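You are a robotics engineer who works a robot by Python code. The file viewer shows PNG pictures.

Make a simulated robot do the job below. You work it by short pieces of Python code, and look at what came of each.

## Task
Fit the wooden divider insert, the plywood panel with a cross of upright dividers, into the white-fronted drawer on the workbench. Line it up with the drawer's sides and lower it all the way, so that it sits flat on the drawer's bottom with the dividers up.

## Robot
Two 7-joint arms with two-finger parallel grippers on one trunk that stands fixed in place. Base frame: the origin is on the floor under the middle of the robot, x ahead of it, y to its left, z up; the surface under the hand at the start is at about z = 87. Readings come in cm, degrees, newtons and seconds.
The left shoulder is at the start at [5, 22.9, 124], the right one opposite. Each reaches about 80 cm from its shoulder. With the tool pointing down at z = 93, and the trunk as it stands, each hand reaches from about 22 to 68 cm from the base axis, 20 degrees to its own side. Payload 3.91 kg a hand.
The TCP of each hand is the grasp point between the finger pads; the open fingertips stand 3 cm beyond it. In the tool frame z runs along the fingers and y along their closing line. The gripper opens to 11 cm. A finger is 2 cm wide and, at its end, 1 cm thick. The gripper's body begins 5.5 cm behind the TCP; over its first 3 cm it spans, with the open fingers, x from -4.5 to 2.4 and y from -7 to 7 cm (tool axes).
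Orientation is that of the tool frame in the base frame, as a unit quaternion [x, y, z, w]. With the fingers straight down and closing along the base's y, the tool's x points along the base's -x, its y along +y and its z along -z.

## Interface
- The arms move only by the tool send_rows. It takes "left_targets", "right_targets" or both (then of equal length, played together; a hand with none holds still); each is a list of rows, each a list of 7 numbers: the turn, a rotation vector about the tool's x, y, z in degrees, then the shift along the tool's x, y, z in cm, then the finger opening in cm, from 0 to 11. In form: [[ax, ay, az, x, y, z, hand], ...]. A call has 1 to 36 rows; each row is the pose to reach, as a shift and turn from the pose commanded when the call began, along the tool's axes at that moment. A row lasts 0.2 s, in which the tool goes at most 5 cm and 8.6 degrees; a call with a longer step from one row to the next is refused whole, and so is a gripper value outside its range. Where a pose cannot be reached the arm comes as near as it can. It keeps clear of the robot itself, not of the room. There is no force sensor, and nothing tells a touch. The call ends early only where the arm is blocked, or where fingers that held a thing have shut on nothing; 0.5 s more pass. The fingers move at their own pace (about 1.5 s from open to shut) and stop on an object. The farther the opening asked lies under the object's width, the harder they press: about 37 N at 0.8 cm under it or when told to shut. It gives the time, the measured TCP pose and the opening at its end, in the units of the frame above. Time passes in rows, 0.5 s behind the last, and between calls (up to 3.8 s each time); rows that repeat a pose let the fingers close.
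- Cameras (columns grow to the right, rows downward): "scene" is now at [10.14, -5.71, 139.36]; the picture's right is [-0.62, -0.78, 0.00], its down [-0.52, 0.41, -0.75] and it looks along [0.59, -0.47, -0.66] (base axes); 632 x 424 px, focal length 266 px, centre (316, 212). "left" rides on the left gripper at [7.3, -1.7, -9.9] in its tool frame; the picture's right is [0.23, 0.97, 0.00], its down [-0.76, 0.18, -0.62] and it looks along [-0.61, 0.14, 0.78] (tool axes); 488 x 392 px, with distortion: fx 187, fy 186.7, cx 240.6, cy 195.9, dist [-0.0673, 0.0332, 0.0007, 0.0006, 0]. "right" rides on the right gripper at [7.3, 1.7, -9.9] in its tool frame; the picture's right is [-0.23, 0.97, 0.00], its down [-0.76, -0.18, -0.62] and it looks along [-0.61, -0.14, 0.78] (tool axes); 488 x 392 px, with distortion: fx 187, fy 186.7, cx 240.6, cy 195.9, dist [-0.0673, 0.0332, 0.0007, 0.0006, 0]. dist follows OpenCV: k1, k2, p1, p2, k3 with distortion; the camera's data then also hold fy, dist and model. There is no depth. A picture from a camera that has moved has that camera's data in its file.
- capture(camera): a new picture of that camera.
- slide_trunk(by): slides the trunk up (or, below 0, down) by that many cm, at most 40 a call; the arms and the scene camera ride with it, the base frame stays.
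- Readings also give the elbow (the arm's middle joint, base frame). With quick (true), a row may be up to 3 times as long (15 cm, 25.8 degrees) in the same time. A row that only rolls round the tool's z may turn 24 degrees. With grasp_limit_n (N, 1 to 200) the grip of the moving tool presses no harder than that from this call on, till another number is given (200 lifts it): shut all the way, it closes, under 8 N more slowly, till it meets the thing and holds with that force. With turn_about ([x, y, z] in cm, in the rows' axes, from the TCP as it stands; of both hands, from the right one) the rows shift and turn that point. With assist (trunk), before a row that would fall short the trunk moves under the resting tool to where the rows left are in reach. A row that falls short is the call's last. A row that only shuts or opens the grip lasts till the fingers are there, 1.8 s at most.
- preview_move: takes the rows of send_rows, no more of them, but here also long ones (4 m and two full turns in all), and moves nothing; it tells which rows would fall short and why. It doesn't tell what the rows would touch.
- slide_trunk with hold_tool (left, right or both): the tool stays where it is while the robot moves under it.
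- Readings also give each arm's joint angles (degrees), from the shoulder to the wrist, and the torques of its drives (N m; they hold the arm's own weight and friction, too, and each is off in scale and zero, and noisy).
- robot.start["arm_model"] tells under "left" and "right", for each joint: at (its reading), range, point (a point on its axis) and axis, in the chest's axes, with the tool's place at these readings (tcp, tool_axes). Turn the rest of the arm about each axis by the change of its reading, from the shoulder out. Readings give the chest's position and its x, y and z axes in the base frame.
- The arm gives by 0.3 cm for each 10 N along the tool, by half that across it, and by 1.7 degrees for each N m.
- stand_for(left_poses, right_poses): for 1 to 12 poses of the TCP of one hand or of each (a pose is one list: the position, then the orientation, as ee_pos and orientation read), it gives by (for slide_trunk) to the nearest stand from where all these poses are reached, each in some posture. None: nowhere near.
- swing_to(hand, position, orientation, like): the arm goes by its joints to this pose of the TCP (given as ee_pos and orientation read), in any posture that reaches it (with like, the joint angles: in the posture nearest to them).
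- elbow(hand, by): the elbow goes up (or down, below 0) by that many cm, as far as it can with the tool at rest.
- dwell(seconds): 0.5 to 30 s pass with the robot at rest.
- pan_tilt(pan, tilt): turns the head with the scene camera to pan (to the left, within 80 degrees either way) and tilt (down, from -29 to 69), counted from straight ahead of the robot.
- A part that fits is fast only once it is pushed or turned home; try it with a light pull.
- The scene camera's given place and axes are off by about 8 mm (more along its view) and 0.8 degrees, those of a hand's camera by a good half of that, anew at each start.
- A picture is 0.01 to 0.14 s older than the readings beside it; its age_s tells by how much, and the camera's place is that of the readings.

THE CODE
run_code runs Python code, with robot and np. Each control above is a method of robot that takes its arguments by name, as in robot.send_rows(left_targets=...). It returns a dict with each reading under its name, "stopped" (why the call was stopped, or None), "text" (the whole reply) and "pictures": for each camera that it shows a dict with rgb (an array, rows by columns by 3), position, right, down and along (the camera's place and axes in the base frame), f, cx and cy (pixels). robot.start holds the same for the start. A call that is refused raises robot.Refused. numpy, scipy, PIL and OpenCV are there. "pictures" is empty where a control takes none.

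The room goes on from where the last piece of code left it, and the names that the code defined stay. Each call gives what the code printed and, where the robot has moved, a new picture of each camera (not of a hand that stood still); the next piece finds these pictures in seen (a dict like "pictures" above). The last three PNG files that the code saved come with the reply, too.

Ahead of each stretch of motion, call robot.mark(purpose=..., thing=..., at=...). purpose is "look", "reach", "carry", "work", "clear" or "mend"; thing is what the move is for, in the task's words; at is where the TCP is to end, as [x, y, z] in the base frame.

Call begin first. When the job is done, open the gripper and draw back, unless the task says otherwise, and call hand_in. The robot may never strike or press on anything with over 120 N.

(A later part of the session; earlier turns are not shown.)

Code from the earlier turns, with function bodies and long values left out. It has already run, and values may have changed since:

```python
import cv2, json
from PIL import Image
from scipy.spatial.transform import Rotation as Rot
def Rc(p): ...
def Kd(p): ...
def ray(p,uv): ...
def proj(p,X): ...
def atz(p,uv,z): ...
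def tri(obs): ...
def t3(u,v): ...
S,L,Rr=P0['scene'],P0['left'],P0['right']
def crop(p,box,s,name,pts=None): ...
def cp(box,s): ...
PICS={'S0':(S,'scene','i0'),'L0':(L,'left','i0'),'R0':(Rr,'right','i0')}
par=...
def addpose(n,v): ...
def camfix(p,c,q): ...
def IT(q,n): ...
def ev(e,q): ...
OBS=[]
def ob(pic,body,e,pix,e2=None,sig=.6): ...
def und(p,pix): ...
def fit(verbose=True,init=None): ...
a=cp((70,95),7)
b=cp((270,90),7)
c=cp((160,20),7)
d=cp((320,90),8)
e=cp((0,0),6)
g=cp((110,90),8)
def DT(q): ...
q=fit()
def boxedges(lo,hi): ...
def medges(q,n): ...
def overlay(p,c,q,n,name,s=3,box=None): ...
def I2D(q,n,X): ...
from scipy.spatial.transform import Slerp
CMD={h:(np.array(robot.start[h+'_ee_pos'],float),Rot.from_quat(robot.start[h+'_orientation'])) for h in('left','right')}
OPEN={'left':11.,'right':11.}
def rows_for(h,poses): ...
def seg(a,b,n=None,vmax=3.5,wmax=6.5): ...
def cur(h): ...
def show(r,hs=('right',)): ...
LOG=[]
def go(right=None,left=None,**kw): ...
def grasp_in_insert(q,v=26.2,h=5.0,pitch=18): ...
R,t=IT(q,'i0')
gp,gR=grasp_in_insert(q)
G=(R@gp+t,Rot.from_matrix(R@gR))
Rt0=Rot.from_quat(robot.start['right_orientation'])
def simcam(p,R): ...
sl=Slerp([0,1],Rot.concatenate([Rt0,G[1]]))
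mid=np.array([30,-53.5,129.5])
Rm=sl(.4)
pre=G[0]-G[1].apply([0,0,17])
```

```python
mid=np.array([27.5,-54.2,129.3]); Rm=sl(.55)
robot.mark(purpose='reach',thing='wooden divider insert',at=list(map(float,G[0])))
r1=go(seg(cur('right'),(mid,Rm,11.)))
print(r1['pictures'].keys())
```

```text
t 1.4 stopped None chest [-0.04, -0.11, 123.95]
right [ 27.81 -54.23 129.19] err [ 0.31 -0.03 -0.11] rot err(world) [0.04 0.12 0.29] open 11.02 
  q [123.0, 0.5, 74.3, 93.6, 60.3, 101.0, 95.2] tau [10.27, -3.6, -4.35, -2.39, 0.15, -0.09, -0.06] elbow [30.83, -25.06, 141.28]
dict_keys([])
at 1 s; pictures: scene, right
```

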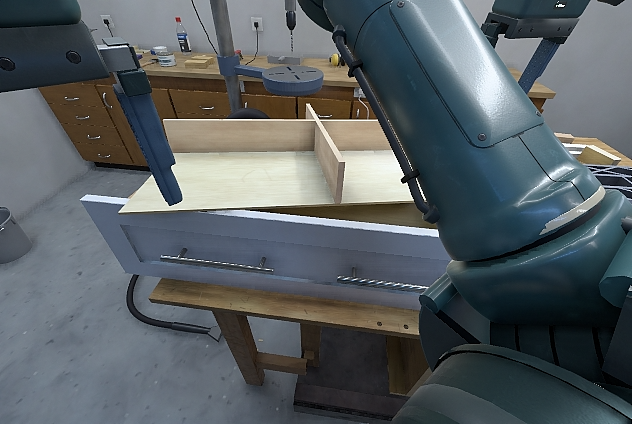

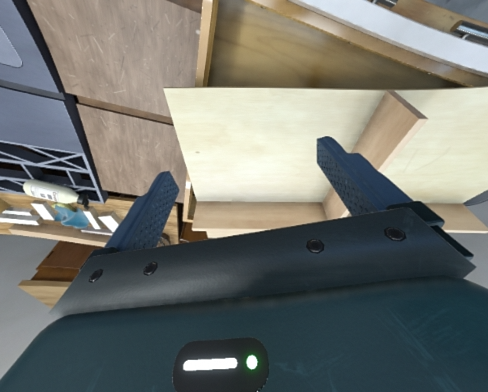

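```python
print({k:v for k,v in seen['right'].items() if k!='rgb'})
rc=robot.capture(camera='right'); print(rc['text']); R1=rc['pictures']['right']; print({k:v for k,v in R1.items() if k!='rgb'})
def avgcap(cam,n=4):
    rs=[robot.capture(camera=cam) for i in range(n)]
    ps=[r['pictures'][cam] for r in rs]; p=dict(ps[-1])
    p['rgb']=np.mean([x['rgb'] for x in ps],0).round().astype(np.uint8); p['r']=rs[-1]
    print(cam,'pos spread',np.ptp([x['position'] for x in ps],axis=0),'img noise',np.std([x['rgb'].astype(float) for x in ps],0).mean())
    return p
R1=avgcap('right',3)
crop(R1,(150,0,320,245),6,'a.png');crop(R1,(290,0,488,245),6,'b.png');overlay(R1,'right',q,'i0','c.png',3)
```

```text
{'position': array([ 20.25, -50.46, 138.42]), 'right': array([0.49, 0.87, 0.03]), 'down': array([ 0.63, -0.38,  0.68]), 'along': array([ 0.6 , -0.32, -0.73]), 'f': 187.0, 'cx': 240.6, 'cy': 195.9, 'fy': 186.7, 'dist': array([-0.07,  0.03,  0.  ,  0.  ,  0.  ]), 'model': 'radial', 'age_s': 0.025}
taken
{'position': array([ 20.25, -50.46, 138.42]), 'right': array([0.49, 0.87, 0.03]), 'down': array([ 0.63, -0.38,  0.68]), 'along': array([ 0.6 , -0.32, -0.73]), 'f': 187.0, 'cx': 240.6, 'cy': 195.9, 'fy': 186.7, 'dist': array([-0.07,  0.03,  0.  ,  0.  ,  0.  ]), 'model': 'radial', 'age_s': 0.025}
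right pos spread [0. 0. 0.] img noise 1.4546693155980235
at 1 s; pictures: a.png, b.png, c.png
```

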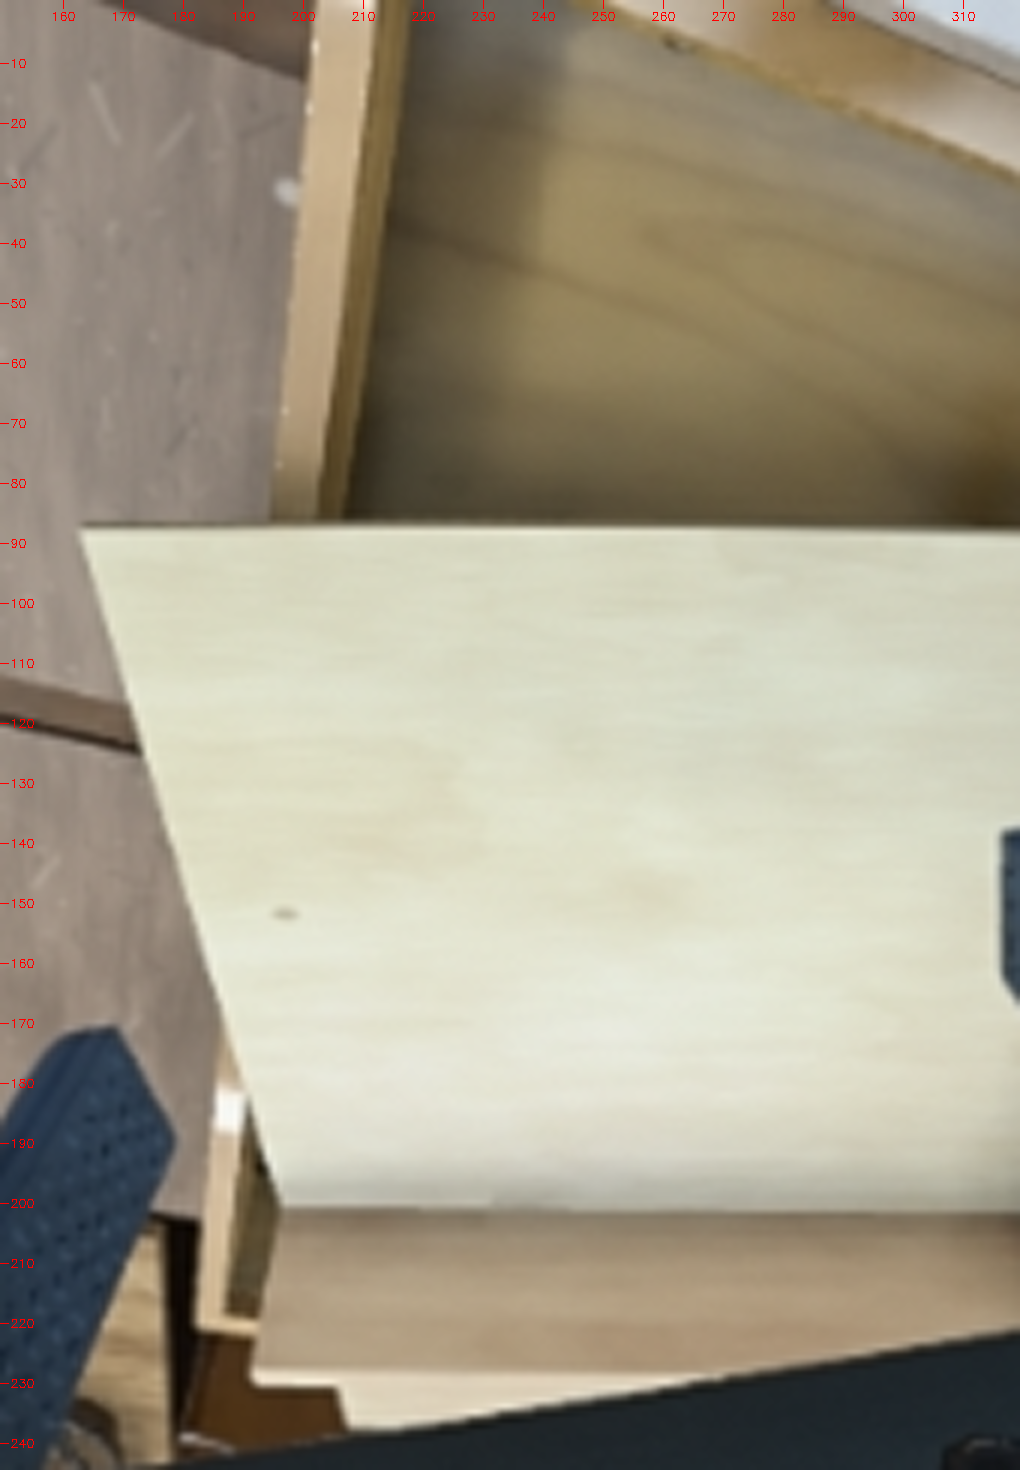

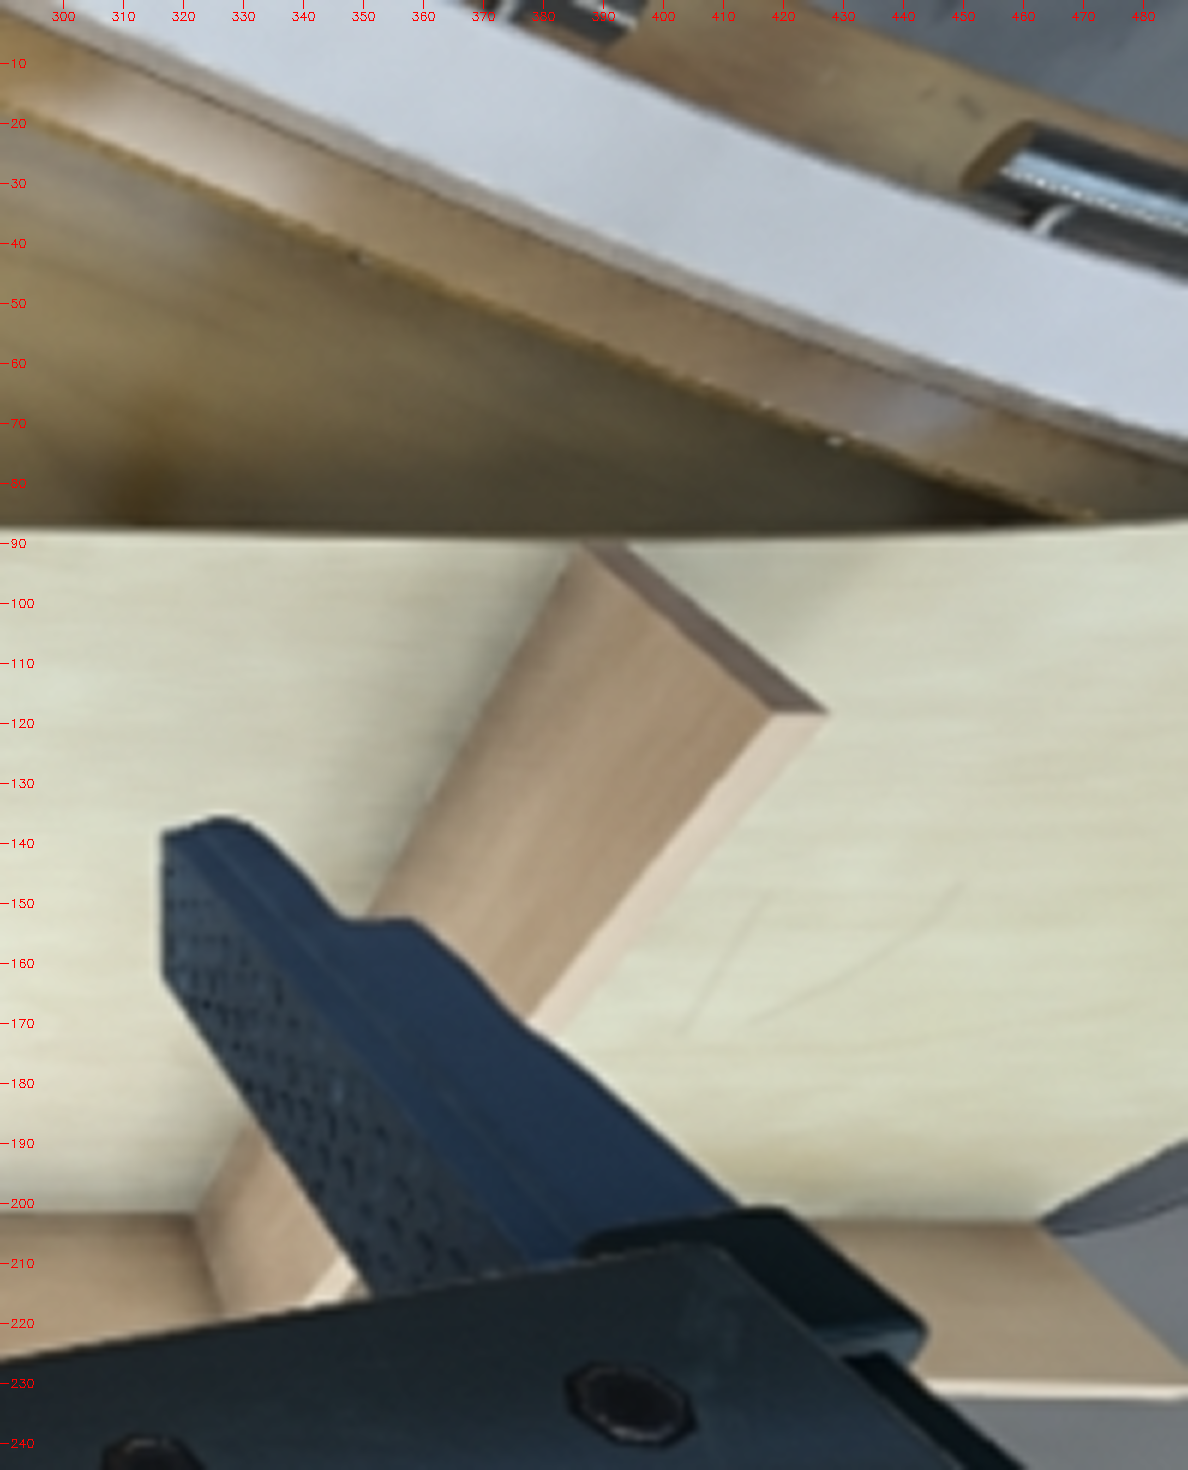

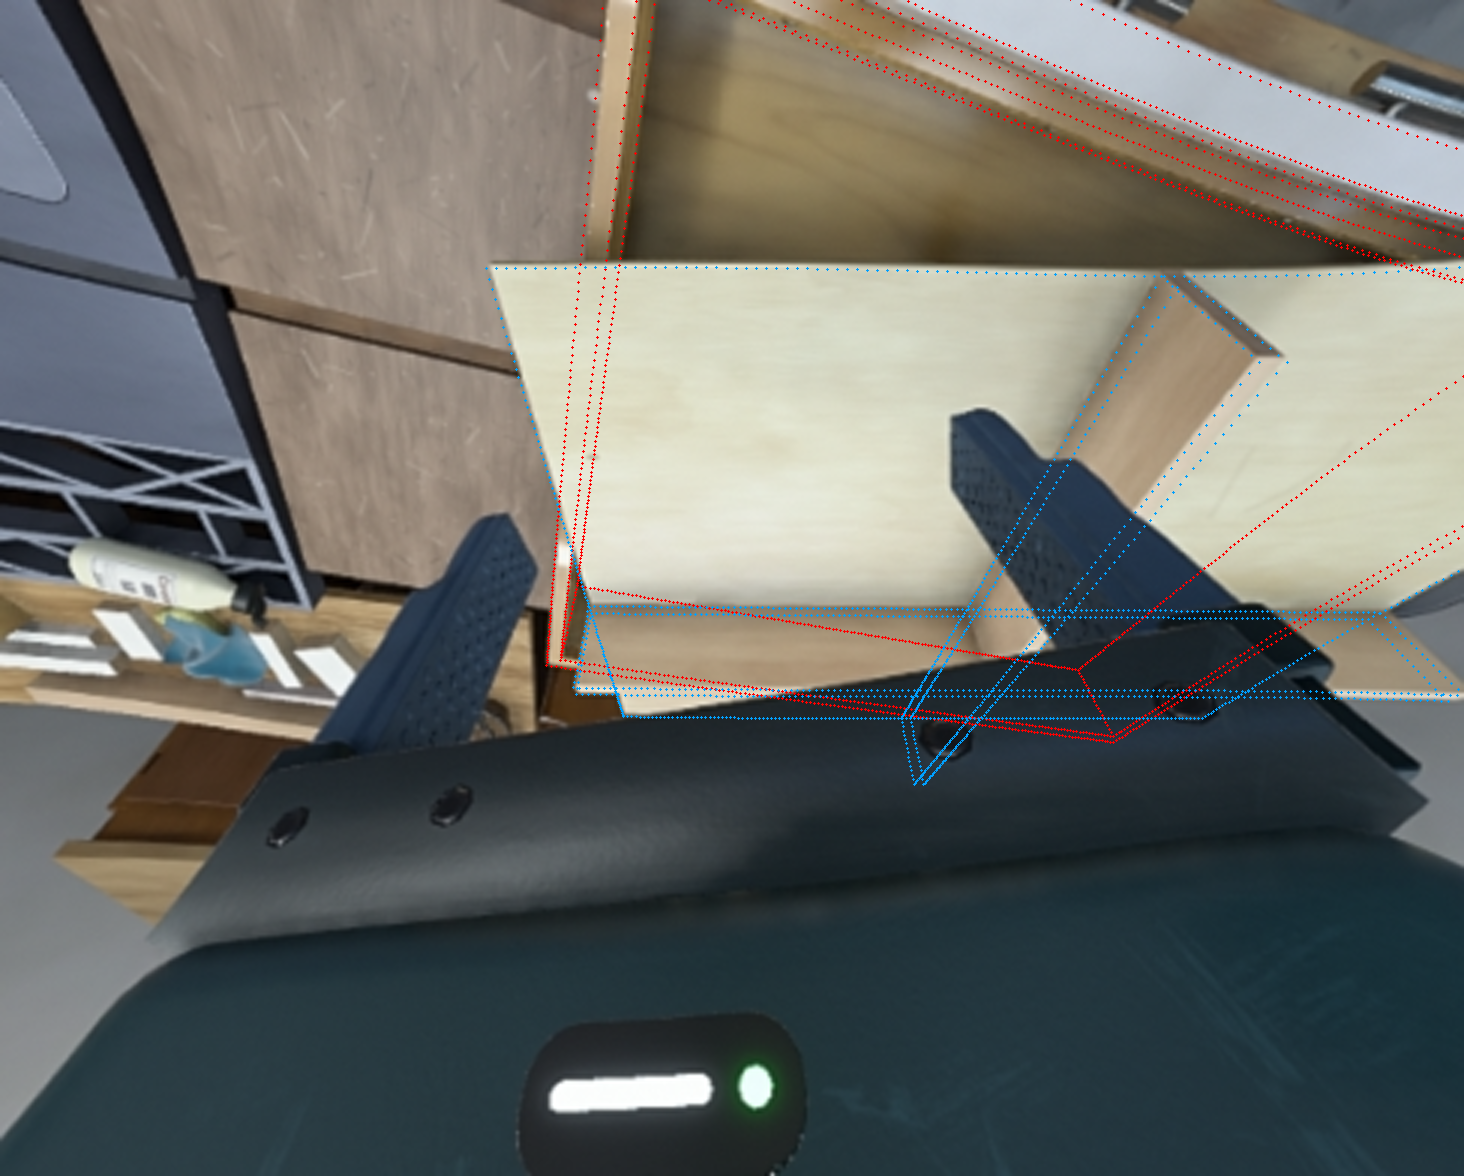

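```python
PICS['R1']=(R1,'right','i0')
a1=cp((150,0),6);b1=cp((290,0),6)
ob('R1','D','(uo+Wo,0,zr)',[a1(313,30),a1(294,250),a1(273,490),a1(215,1100)],'(uo+Wo,Do,zr)')
ob('R1','D','(uo+Wo-tw,0,zr)',[a1(376,30),a1(349,250),a1(321,490),a1(238,1170)],'(uo+Wo-tw,Do,zr)')
ob('R1','D','(uo+Wo-tw,0,zfl)',[a1(408,30),a1(379,250),a1(348,490)],'(uo+Wo-tw,Do,zfl)',1)
ob('R1','D','(uo+Wo,Do,zr)',a1(194,1328));ob('R1','D','(uo+Wo-tw,Do-tw,zr)',a1(222,1315))
ob('R1','D','(-Wf,0,zf)',[b1(100,10),b1(400,150),b1(800,315),b1(1180,436)],'(Wf,0,zf)',1)
ob('R1','D','(-Wf,-tf,zf)',[b1(480,10),b1(800,148),b1(1180,286)],'(Wf,-tf,zf)',1)
ob('R1','D','(-Wf,0,zr)',[b1(150,75),b1(400,186),b1(800,347),b1(1180,465)],'(Wf,0,zr)',1)
ob('R1','D','(-Wf,tw,zr)',[a1(620,12),b1(180,172),b1(500,307),b1(900,451)],'(Wf,tw,zr)',1)
ob('R1','I','(Wi,0,0)',a1(79,528));ob('R1','I','(Wi,vl-td/2,0)',a1(282,1206));ob('R1','I','(Wi,vl-td/2,hd)',a1(249,1367));ob('R1','I','(Wi,vl+td/2,hd)',a1(253,1385))
ob('R1','I','(Wi,0,0)',[a1(143,752),a1(226,1025),a1(343,1410)],'(Wi,Di,0)')
ob('R1','I','(Wi,0,0)',[a1(500,527),b1(300,535),b1(800,539),b1(1170,521)],'(-Wi,0,0)')
ob('R1','I','(us+td/2,0,0)',b1(578,541));ob('R1','I','(us-td/2,0,0)',b1(624,541));ob('R1','I','(us+td/2,0,hd)',b1(773,712));ob('R1','I','(us-td/2,0,hd)',b1(831,713))
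ob('R1','I','(us+td/2,0,hd)',[b1(530,1010)],'(us+td/2,Di,hd)');ob('R1','I','(us+td/2,vl-td/2,0)',b1(192,1214),sig=1)
ob('R1','I','(-Wi,vl-td/2,0)',b1(1038,1221));ob('R1','I','(-Wi,0,0)',[b1(1180,1144)],'(-Wi,Di,0)');ob('R1','I','(-Wi,vl+td/2,hd)',b1(1176,1400))
ob('R1','I','(-Wi,vl-td/2,hd)',[a1(700,1372),b1(1000,1381),b1(1150,1383)],'(Wi,vl-td/2,hd)')
par.update(ku=(33,10),kv=(14,10)); ob('R1','I','(ku,kv,0)',a1(285,913));ob('R0','I','(ku,kv,0)',c(401,1193))
par['zr']=(103.5,3)
q=fit(init=q)
R,t=IT(q,'i0'); gp,gR=grasp_in_insert(q,v=q['vl']-3.3)
G=(R@gp+t,Rot.from_matrix(R@gR)); pre=G[0]-G[1].apply([0,0,17]); print(G[0],pre)
path=seg(cur('right'),(pre,G[1],4.5)); print(len(path))
pv=robot.preview_move(right_targets=rows_for('right',path))['text'];print(pv)
if 'every row is in reach' in pv and np.linalg.norm(pre-[58.64,-46.06,125.53])<1.5:
    robot.mark(purpose='reach',thing='wooden divider insert',at=list(map(float,G[0])))
    r2=go(path)
```

```text
dx 38.52±0.26; dy -26.52±0.25; dyaw -134.86±0.18; Wf 42.03±0.18; tf 1.88±0.03; zf 108.00±0.31; zb 87.23±0.40; Wo 37.57±0.23; tw 1.35±0.04; zr 102.69±0.37; Do 54.13±0.56; zfl 92.39±0.65; uo -3.61±0.20; Wi 36.02±0.16; Di 50.99±0.60; tp 0.48±0.07; td 1.14±0.04; hd 8.18±0.06; us 1.65±0.08; vl 29.07±0.16; zbench 87.36±0.37; h0 5.99±0.07; h1 28.49±0.14; hv -4.28±0.08; hz 97.38±0.35; i0x 39.19±0.24; i0y -31.81±0.23; i0z 107.88±0.31; i0yaw -119.36±0.19; i0rx -8.86±0.18; i0ry 2.38±0.19; scenetx -0.05±0.30; scenerx 0.16±0.19; scenety -0.60±0.26; scenery -0.07±0.20; scenetz 0.44±0.34; scenerz 1.42±0.19; lefttx 0.13±0.30; leftrx 0.44±0.22; leftty -0.08±0.25; leftry -0.24±0.21; lefttz 0.33±0.32; leftrz 0.40±0.19; righttx 0.40±0.19; rightrx -0.12±0.17; rightty 0.05±0.21; rightry -0.11±0.17; righttz 0.59±0.28; rightrz -0.19±0.19; bx 56.18±0.41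; by 2.94±0.40; b1x 22.45±0.26; b1y -32.41±0.27; b2x 18.78±0.26; b2y -36.23±0.26; drx -3.64±0.36; dry -0.01±0.17; ku 32.89±0.17; kv 12.19±0.14
  res L0 (-Wf,-tf,zb) (Wf,-tf,zb) [ 2.03  1.27 -0.28  0.02]
cost 42.93771830647306 306
[ 61.14 -46.28 108.77] [ 58.45 -45.54 125.55]
14
every row is in reach
t 4.7 stopped None chest [-0.05, -0.1, 123.99]
right [ 58.63 -45.56 125.42] err [ 0.18 -0.02 -0.13] rot err(world) [ 0.17 -0.03  0.16] open 4.48 
  q [110.6, 2.3, 86.7, 40.0, 83.0, 99.0, 166.1] tau [17.58, -2.2, -2.94, -0.92, 0.2, -0.12, 0.02] elbow [33.73, -26.18, 134.7]
at 5 s; pictures: scene, right
```

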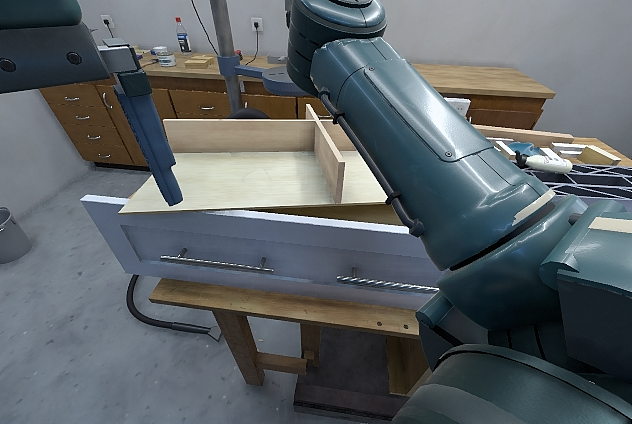

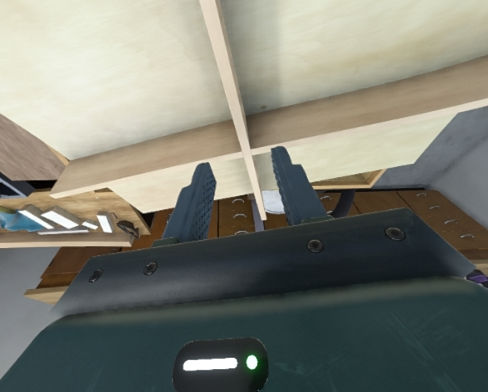

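```python
R2=avgcap('right',4); S2=avgcap('scene',4)
crop(R2,(0,0,290,235),5,'a.png');crop(R2,(280,40,488,215),7,'b.png');overlay(R2,'right',q,'i0','c.png',3)
def target_insert(q,dz=0,du=0,dv=0):
    Rd,td_=DT(q); return Rd, Rd@np.array([q['uo']+du,q['Do']/2-q['Di']/2+dv,q['zfl']+q['tp']+dz])+td_
def tool_for(T,gp,gR): return T[0]@gp+T[1],Rot.from_matrix(T[0]@gR)
for flip in (0,1):
    gR2=gR@Rot.from_euler('z',-179.9*flip,degrees=True).as_matrix()
    ps=[tool_for(IT(q,'i0'),gp,gR2),tool_for(target_insert(q,17),gp,gR2),tool_for(target_insert(q,0),gp,gR2)]
    print(flip,[p for p,_ in ps]);print(robot.preview_move(right_targets=rows_for('right',[(p,R_,4.5) for p,R_ in ps]))['text'])
```

```text
right pos spread [0. 0. 0.] img noise 3.454402107251481
scene pos spread [0. 0. 0.] img noise 0.5992809824986075
0 [array([ 61.14, -46.28, 108.77]), array([ 59.56, -44.69, 113.12]), array([ 58.79, -43.93,  96.15])]
right hand would fall short: row 2, 3 (row 2: joint 7 at its end (1 is at the shoulder); short by 0.8 cm and 3.0 degrees; another posture of the arm reaches the last pose; with assist the robot looks for a place from which the rows are in reach)
1 [array([ 61.14, -46.28, 108.77]), array([ 59.56, -44.69, 113.12]), array([ 58.79, -43.93,  96.15])]
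every row is in reach
at 5 s; pictures: scene, a.png, b.png, c.png
```

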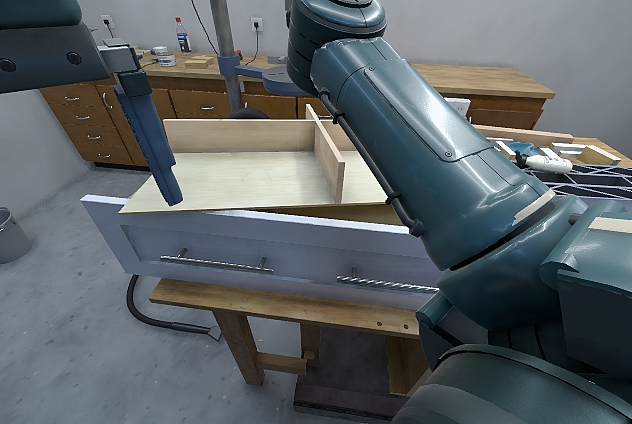

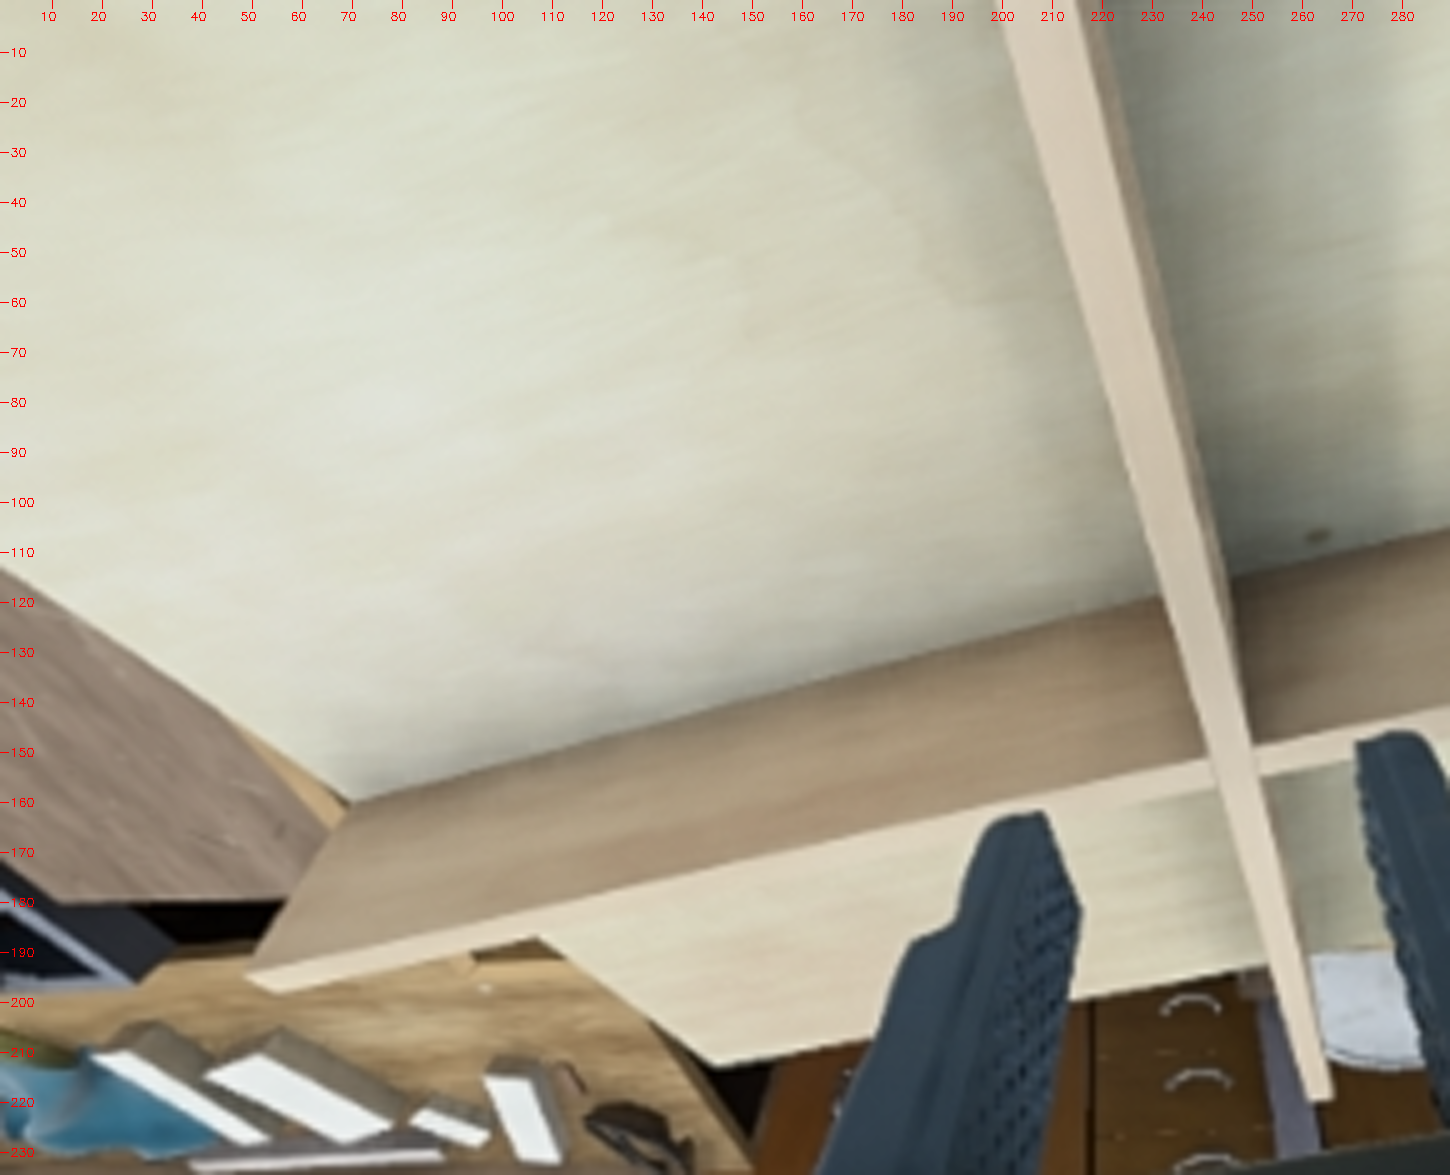

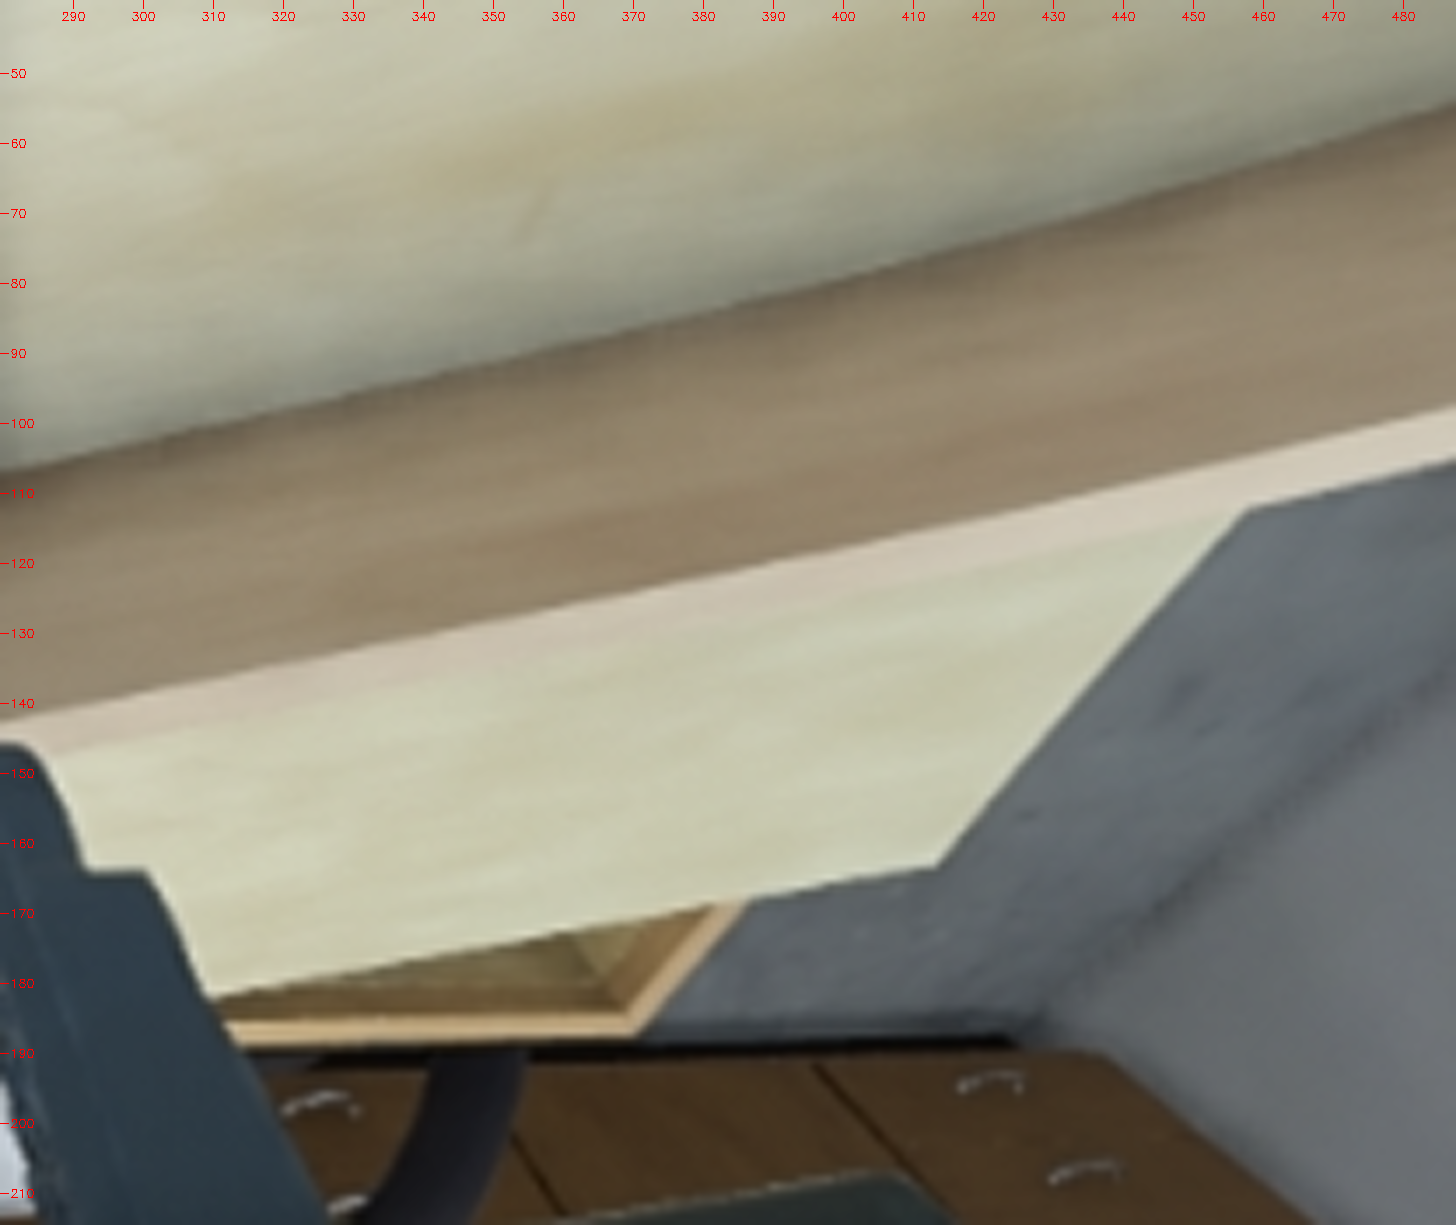

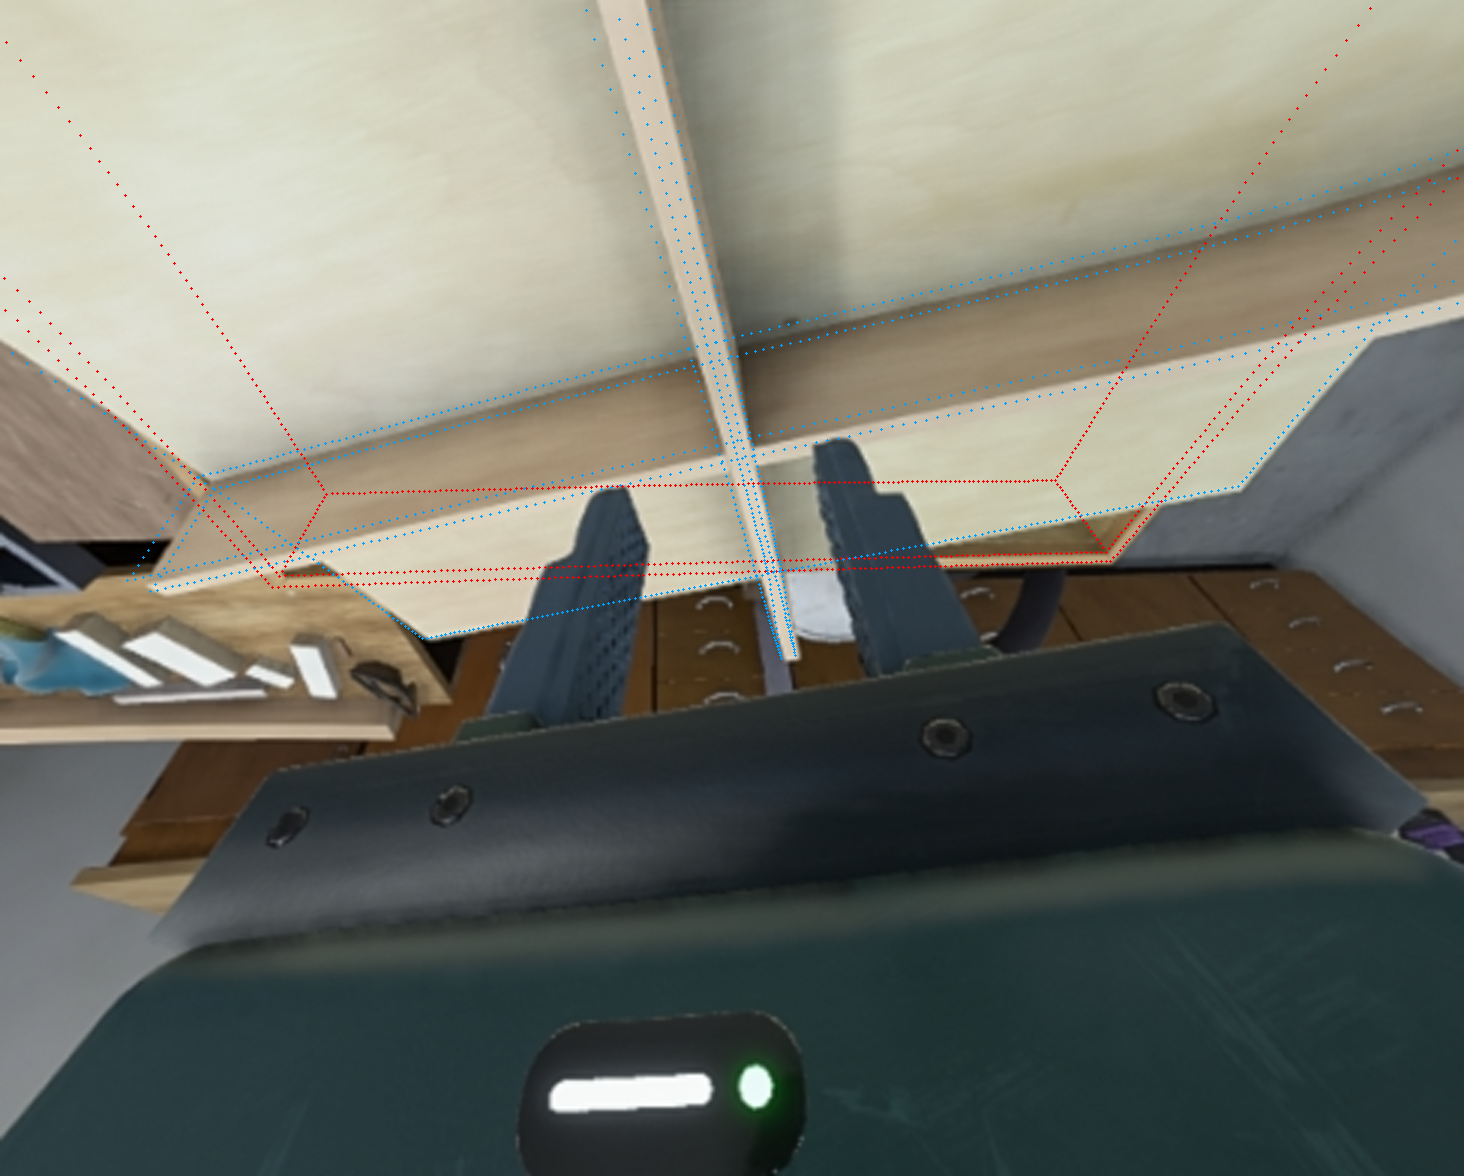

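```python
PICS['R2']=(R2,'right','i0')
a2=cp((0,0),5);b2=cp((280,40),7)
ob('R2','I','(Wi,vl-td/2,0)',a2(354,801));ob('R2','I','(Wi,vl-td/2,hd)',a2(243,975));ob('R2','I','(Wi,vl+td/2,hd)',a2(278,994));ob('R2','I','(Wi,Di,0)',a2(716,1067))
ob('R2','I','(Wi,0,0)',[a2(10,573),a2(200,697),a2(550,942)],'(Wi,Di,0)')
ob('R2','I','(-Wi,Di,0)',b2(938,864));ob('R2','I','(-Wi,0,0)',[b2(1100,679),b2(1235,524)],'(-Wi,Di,0)')
ob('R2','I','(-Wi,Di,0)',[b2(780,893),b2(250,992),a2(1150,986),a2(850,1042)],'(Wi,Di,0)')
ob('R2','I','(-Wi,vl-td/2,0)',[a2(700,712),a2(1100,610),b2(300,402),b2(900,255),b2(1440,108)],'(Wi,vl-td/2,0)',1)
ob('R2','I','(-Wi,vl-td/2,hd)',[a2(600,895),a2(1150,770),b2(400,638),b2(900,529),b2(1440,408)],'(Wi,vl-td/2,hd)')
ob('R2','I','(-Wi,vl+td/2,hd)',[a2(500,945),b2(1300,498),b2(1440,464)],'(Wi,vl+td/2,hd)')
ob('R2','I','(us+td/2,0,hd)',[a2(996,10),a2(1107,400),a2(1193,700),a2(1290,1040)],'(us+td/2,Di,hd)')
ob('R2','I','(us-td/2,0,hd)',[a2(1078,10),a2(1168,400),a2(1240,700),a2(1319,1030)],'(us-td/2,Di,hd)')
ob('R2','I','(us+td/2,Di,hd)',a2(1308,1103));ob('R2','I','(us-td/2,Di,hd)',a2(1335,1099))
ob('R2','D','(uo-Wo,Do,zr)',b2(637,1036));ob('R2','D','(uo-Wo+tw,Do-tw,zr)',b2(624,1012))
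ob('R2','D','(uo-Wo,0,zr)',[b2(742,910)],'(uo-Wo,Do,zr)');ob('R2','D','(uo-Wo+tw,0,zr)',[b2(709,912)],'(uo-Wo+tw,Do,zr)')
ob('R2','D','(-Wo,Do,zr)',[b2(260,1045),b2(450,1041)],'(Wo,Do,zr)');ob('R2','D','(-Wo,Do-tw,zr)',[b2(260,1020),b2(450,1016),a2(520,959)],'(Wo,Do-tw,zr)')
ob('R2','D','(uo+Wo,0,zr)',[a2(245,738),a2(325,823)],'(uo+Wo,Do,zr)')
ob('R2','D','(uo+Wo-tw,Do-tw,zr)',a2(478,961),sig=1)
q=fit(init=q)
def lin(expr):
    g=np.array([ (ev(expr,{**q,n:q[n]+1e-3})-ev(expr,q))/1e-3 for n in fit.names]); return float(ev(expr,q)),float(np.sqrt(g@fit.cov@g))
print('gap u',lin('2*(Wo-tw-Wi)'),'gap v',lin('Do-2*tw-Di'))
```

```text
dx 39.03±0.21; dy -25.83±0.24; dyaw -134.98±0.13; Wf 42.66±0.13; tf 1.92±0.03; zf 107.65±0.29; zb 86.70±0.35; Wo 38.07±0.15; tw 1.37±0.04; zr 102.50±0.32; Do 54.96±0.21; zfl 91.85±0.62; uo -3.54±0.13; Wi 36.63±0.09; Di 52.07±0.16; tp 0.46±0.07; td 1.19±0.03; hd 8.32±0.04; us 1.72±0.07; vl 29.76±0.07; zbench 86.69±0.32; h0 6.08±0.07; h1 28.91±0.12; hv -4.30±0.06; hz 96.86±0.31; i0x 39.66±0.20; i0y -31.17±0.24; i0z 107.50±0.28; i0yaw -119.43±0.12; i0rx -8.81±0.12; i0ry 2.66±0.16; scenetx -0.69±0.29; scenerx 0.06±0.16; scenety -0.22±0.25; scenery 0.10±0.18; scenetz -0.09±0.34; scenerz 1.14±0.14; lefttx 0.96±0.33; leftrx 0.83±0.17; leftty 0.14±0.24; leftry -0.37±0.19; lefttz 0.38±0.30; leftrz 0.30±0.16; righttx 0.67±0.19; rightrx 0.04±0.11; rightty -0.09±0.19; rightry -0.12±0.12; righttz 0.47±0.28; rightrz -0.39±0.13; bx 57.20±0.31; by 4.17±0.33; b1x 22.77±0.22; b1y -31.70±0.26; b2x 19.02±0.22; b2y -35.58±0.26; drx -3.83±0.19; dry 0.22±0.13; ku 33.46±0.13; kv 12.42±0.13
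  res S0 (-Wf,0,zf) None [1.26 0.18]
  res R1 (-Wf,0,zf) (Wf,0,zf) [ 2.22  0.54 -0.16  0.36]
cost 62.53341769193144 365
gap u (0.13798331189242674, 0.2637818286389113) gap v (0.1432409994889241, 0.1993117389353319)
at 5 s; pictures: none, as the robot has not moved
```

```python
from scipy.ndimage import map_coordinates, gaussian_filter1d
def camfix(p,c,q,k=None):
    R=Rc(p); rv=np.array([q[c+'r'+a] for a in 'xyz']); tv=np.array([q[c+'t'+a] for a in 'xyz'])
    if k is None: k=next((n for n,v in PICS.items() if v[0] is p),None)
    if k and k+'_tx' in q: rv=rv+[q[k+'_r'+a] for a in 'xyz']; tv=tv+[q[k+'_t'+a] for a in 'xyz']
    o=dict(p); o['position']=np.array(p['position'])+R.T@tv; o['right'],o['down'],o['along']=Rot.from_rotvec(rv,degrees=True).as_matrix()@R
    return o
def addpic(k,p,c,i,st=.08,sr=.1):
    PICS[k]=(p,c,i)
    for a_ in 'xyz': par[k+'_t'+a_]=(0,st); par[k+'_r'+a_]=(0,sr)
for k,v in list(PICS.items()): addpic(k,*v)
print([ (p['position'],Rot.from_matrix(Rc(p)@Rc(S).T).as_rotvec(degrees=True)) for p in (S,S2)])
def edgepts(k,body,e,e2,uvA,uvB,q,rng=2.2,step=14,minmag=2.):
    p,c_,i=PICS[k]; cf=camfix(p,c_,q,k); R,t=DT(q) if body=='D' else IT(q,i)
    A=R@ev(e,q)+t;B=R@ev(e2,q)+t
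    X=A+(B-A)*np.linspace(-.1,1.1,4000)[:,None]; Y=(X-cf['position'])@Rc(cf).T; X=X[(Y[:,2]>1)&(np.hypot(Y[:,0],Y[:,1])<1.9*Y[:,2])]
    uv=proj(cf,X); ia,ib=sorted([np.argmin(np.linalg.norm(uv-w,axis=1)) for w in (uvA,uvB)]); uv=uv[ia:ib+1]
    s=np.r_[0,np.cumsum(np.linalg.norm(np.diff(uv,axis=0),axis=1))]; n=max(1,min(8,int(round(s[-1]/step)))); out=[]
    img=p['rgb'].astype(float); d=np.arange(-rng-2,rng+2.01,.1)
    for j in range(n):
        ss=np.linspace(j*s[-1]/n,(j+1)*s[-1]/n,30); P=np.c_[np.interp(ss,s,uv[:,0]),np.interp(ss,s,uv[:,1])]
        T=P[-1]-P[0];T/=np.linalg.norm(T);N=np.array([-T[1],T[0]]); Q=P[:,None]+d[None,:,None]*N
        pr=np.stack([map_coordinates(img[...,ch],[Q[...,1],Q[...,0]],order=1,mode='nearest').mean(0) for ch in range(3)],1)
        gm=np.linalg.norm(gaussian_filter1d(pr,4,axis=0,order=1),axis=1)*10; m=np.abs(d)<=rng; idx=np.where(m)[0]; i0=idx[np.argmax(gm[m])]
        if i0 in(idx[0],idx[-1]) or gm[i0]<minmag: continue
        w=np.clip(gm-.6*gm[i0],0,None)*(np.abs(d-d[i0])<1.); out.append((P[14]+P[15])/2+N*(w@d/w.sum()))
    return out
MAN=list(OBS)
EDG=[]
def E(k,body,e,e2,A,B,**kw): EDG.append((k,body,e,e2,A,B,kw))
FT=('(-Wf,-tf,zf)','(Wf,-tf,zf)');FB=('(-Wf,0,zf)','(Wf,0,zf)');RO=('(uo+Wo,0,zr)','(uo+Wo,Do,zr)');RI=('(uo+Wo-tw,0,zr)','(uo+Wo-tw,Do,zr)')
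LO=('(uo-Wo,0,zr)','(uo-Wo,Do,zr)');LI=('(uo-Wo+tw,0,zr)','(uo-Wo+tw,Do,zr)');BO=('(uo-Wo,Do,zr)','(uo+Wo,Do,zr)');BI=('(uo-Wo,Do-tw,zr)','(uo+Wo,Do-tw,zr)');FI=('(uo-Wo,tw,zr)','(uo+Wo,tw,zr)')
IF=('(-Wi,0,0)','(Wi,0,0)');IL=('(-Wi,0,0)','(-Wi,Di,0)');IR=('(Wi,0,0)','(Wi,Di,0)');IB=('(-Wi,Di,0)','(Wi,Di,0)')
LFT=('(-Wi,vl-td/2,hd)','(Wi,vl-td/2,hd)');LBT=('(-Wi,vl+td/2,hd)','(Wi,vl+td/2,hd)');LFB=('(-Wi,vl-td/2,0)','(Wi,vl-td/2,0)')
SLT=('(us-td/2,0,hd)','(us-td/2,Di,hd)');SRT=('(us+td/2,0,hd)','(us+td/2,Di,hd)')
E('S0','D',*FT,a(90,740),a(370,770));E('S0','D',*FT,a(1050,840),b(1350,1050));E('S0','D',*FB,a(135,698),a(395,728));E('S0','D',*FB,a(1300,816),b(1320,995))
E('S0','D','(-Wf,-tf,zf)','(-Wf,0,zf)',a(78,729),a(112,703))
E('S0','I',*IF,a(370,826),b(430,800));E('S0','I',*IF,b(520,797),b(1190,768));E('S0','I',*IL,a(465,680),a(560,573));E('S0','I',*IL,a(345,815),a(378,778))
E('S0','I',*LFT,a(680,183),b(290,220),rng=1.0);E('S0','I',*LFT,b(380,220),b(1050,222),rng=1.0);E('S0','I',*LFB,a(760,406),b(150,431));E('S0','I',*LFB,b(520,427),b(1100,420))
E('S0','I','(-Wi,vl-td/2,0)','(-Wi,vl-td/2,hd)',a(656,200),a(680,290));E('S0','I',*SLT,b(325,235),b(472,490));E('S0','I','(us+td/2,0,0)','(us+td/2,0,hd)',b(524,520),b(498,780))
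E('R0','D',*FB,c(520,220),c(1390,895));E('R0','D',*FB,d(10,225),d(850,897));E('R0','D',*FT,d(370,385),d(640,615));E('R0','D',*FT,d(700,665),d(890,820));E('R0','D','(Wf,-tf,zf)','(Wf,0,zf)',c(542,114),c(507,192))
E('R0','D',*RI,c(800,515),c(585,835));E('R0','D',*RI,c(250,1340),c(145,1500));E('R0','D',*RO,c(775,450),c(548,798),rng=1.5);E('R0','D',*BO,c(105,1530),c(165,1552))
E('R0','I',*IF,c(390,858),c(1130,1076));E('R0','I',*IF,d(900,937),d(1330,1063));E('R0','I',*IR,c(367,875),c(305,1180));E('R0','I',*IR,c(277,1330),c(262,1415));E('R0','I',*IL,d(1155,1235),d(1255,1202))
E('L0','D',*FT,e(10,255),e(725,895));E('L0','D',*FB,e(10,335),e(690,922));E('L0','D',*FT,g(360,725),g(455,815));E('L0','I',*IF,e(10,552),e(220,680));E('L0','I',*IF,e(330,750),e(660,960));E('L0','I',*IF,g(330,770),g(800,1069))
E('L0','I','(us+td/2,0,0)','(us+td/2,0,hd)',e(10,774),e(210,708));E('L0','I',*SLT,e(10,1150),e(35,1310))
E('R1','D',*RO,a1(304,130),a1(277,450));E('R1','D',*RI,a1(376,30),a1(324,460));E('R1','D',*RO,a1(211,1145),a1(196,1310));E('R1','D',*RI,a1(240,1145),a1(224,1300))
E('R1','D',*BO,a1(203,1329),a1(248,1335),rng=1.5);E('R1','D',*BI,a1(229,1316),a1(252,1319),rng=1.5)
E('R1','D',*FB,b1(100,10),b1(1170,433),rng=2.6);E('R1','D',*FT,b1(490,15),b1(1170,283))
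E('R1','I',*IF,a1(100,528),b1(560,540));E('R1','I',*IF,b1(660,540),b1(1170,521));E('R1','I',*IR,a1(86,550),a1(220,1005));E('R1','I',*IR,a1(253,1115),a1(276,1188));E('R1','I',*IL,b1(1060,1209),b1(1175,1147))
E('R1','I',*SRT,b1(760,728),b1(535,1005));E('R1','I','(us-td/2,0,0)','(us-td/2,0,hd)',b1(645,558),b1(815,700));E('R1','I',*LFT,a1(280,1367),a1(680,1372));E('R1','I',*LFT,b1(960,1381),b1(1160,1383),rng=1.3);E('R1','I',*LBT,b1(960,1397),b1(1160,1400),rng=1.3);E('R1','I',*LFB,a1(300,1206),a1(950,1211))
E('R2','I',*IR,a2(10,573),a2(205,700));E('R2','I',*IR,a2(555,946),a2(705,1060));E('R2','I',*IL,b2(950,850),b2(1230,530));E('R2','I',*IB,b2(770,895),b2(920,868));E('R2','I',*IB,b2(240,994),b2(690,908));E('R2','I',*IB,a2(1085,998),a2(1230,970));E('R2','I',*IB,a2(735,1064),a2(860,1040))
E('R2','I',*LFT,a2(275,968),a2(1180,764));E('R2','I',*LFT,b2(40,714),b2(1440,408));E('R2','I',*LBT,b2(1270,505),b2(1440,464));E('R2','I',*LFB,a2(380,794),a2(1100,610));E('R2','I',*LFB,b2(100,450),b2(1440,108))
E('R2','I',*SRT,a2(1150,550),a2(1205,740));E('R2','I',*SRT,a2(1275,990),a2(1303,1088));E('R2','I',*SLT,a2(1078,10),a2(1200,530),rng=1.5);E('R2','I',*SLT,a2(1238,690),a2(1248,735))
E('R2','I','(Wi,vl-td/2,0)','(Wi,vl-td/2,hd)',a2(288,905),a2(266,938))
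E('R2','D',*LO,b2(738,915),b2(648,1024),rng=1.5);E('R2','D',*LI,b2(705,917),b2(632,1003),rng=1.5);E('R2','D',*BO,b2(260,1045),b2(620,1037),rng=1.5);E('R2','D',*BI,b2(260,1020),b2(605,1012),rng=1.5);E('R2','D',*RO,a2(250,743),a2(325,823));E('R2','D',*BI,a2(490,961),a2(545,958),rng=1.5)
def rebuild(q,sig=.3):
    OBS[:]=[(k,bd,e_,e2,pix,s*1.5) for k,bd,e_,e2,pix,s in MAN]
    for k,bd,e_,e2,A,B,kw in EDG:
        pts=edgepts(k,bd,e_,e2,A,B,q,**kw)
        if pts: ob(k,bd,e_,pts,e2,sig)
        else: print('no edge',k,e_,e2)
rebuild(q); q=fit(init=q)
print('gap u',lin('2*(Wo-tw-Wi)'),'gap v',lin('Do-2*tw-Di'))
```

```text
[(array([ 10.14,  -5.71, 139.36]), array([0., 0., 0.])), (array([ 10.14,  -5.7 , 139.33]), array([-0., -0.,  0.]))]
no edge S0 (-Wi,vl-td/2,hd) (Wi,vl-td/2,hd)
dx 38.79±0.27; dy -26.51±0.26; dyaw -134.96±0.15; Wf 42.55±0.14; tf 1.87±0.01; zf 107.83±0.29; zb 86.77±0.38; Wo 37.86±0.14; tw 1.33±0.02; zr 102.69±0.31; Do 54.53±0.20; zfl 91.89±0.81; uo -3.40±0.09; Wi 36.49±0.11; Di 51.71±0.17; tp 0.47±0.09; td 1.18±0.02; hd 8.33±0.03; us 1.75±0.05; vl 29.54±0.09; zbench 86.93±0.34; h0 6.09±0.10; h1 28.83±0.15; hv -4.27±0.08; hz 96.98±0.33; i0x 39.36±0.25; i0y -31.89±0.25; i0z 107.68±0.29; i0yaw -119.47±0.15; i0rx -8.86±0.17; i0ry 2.38±0.16; scenetx 0.01±0.29; scenerx 0.14±0.20; scenety -0.57±0.26; scenery 0.00±0.20; scenetz 0.12±0.36; scenerz 1.31±0.19; lefttx 0.31±0.30; leftrx 0.48±0.22; leftty 0.02±0.25; leftry -0.23±0.20; lefttz 0.13±0.32; leftrz 0.33±0.20; righttx 0.02±0.21; rightrx -0.03±0.17; rightty 0.11±0.21; rightry -0.06±0.14; righttz 0.48±0.30; rightrz -0.24±0.17; bx 56.63±0.42; by 3.23±0.38; b1x 22.43±0.30; b1y -32.54±0.31; b2x 18.73±0.31; b2y -36.39±0.31; drx -3.73±0.23; dry -0.03±0.14; ku 33.30±0.17; kv 12.36±0.18; S0_tx 0.00±0.08; S0_rx 0.00±0.10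; S0_ty -0.01±0.08; S0_ry 0.00±0.10; S0_tz 0.00±0.08; S0_rz 0.02±0.10; L0_tx 0.02±0.08; L0_rx 0.03±0.10; L0_ty 0.00±0.08; L0_ry -0.02±0.10; L0_tz 0.00±0.08; L0_rz 0.02±0.10; R0_tx -0.00±0.07; R0_rx -0.08±0.09; R0_ty -0.06±0.08; R0_ry -0.02±0.08; R0_tz 0.00±0.07; R0_rz -0.05±0.07; R1_tx 0.03±0.06; R1_rx 0.03±0.08; R1_ty 0.05±0.06; R1_ry -0.02±0.07; R1_tz 0.03±0.06; R1_rz -0.05±0.07; R2_tx -0.03±0.08; R2_rx 0.05±0.08; R2_ty 0.01±0.07; R2_ry 0.04±0.07; R2_tz -0.02±0.07; R2_rz 0.08±0.07
cost 61.86253253777171 702
gap u (0.07344820152950149, 0.17139586332040407) gap v (0.15390777800328692, 0.12216059060292098)
at 5 s; pictures: none, as the robot has not moved
```

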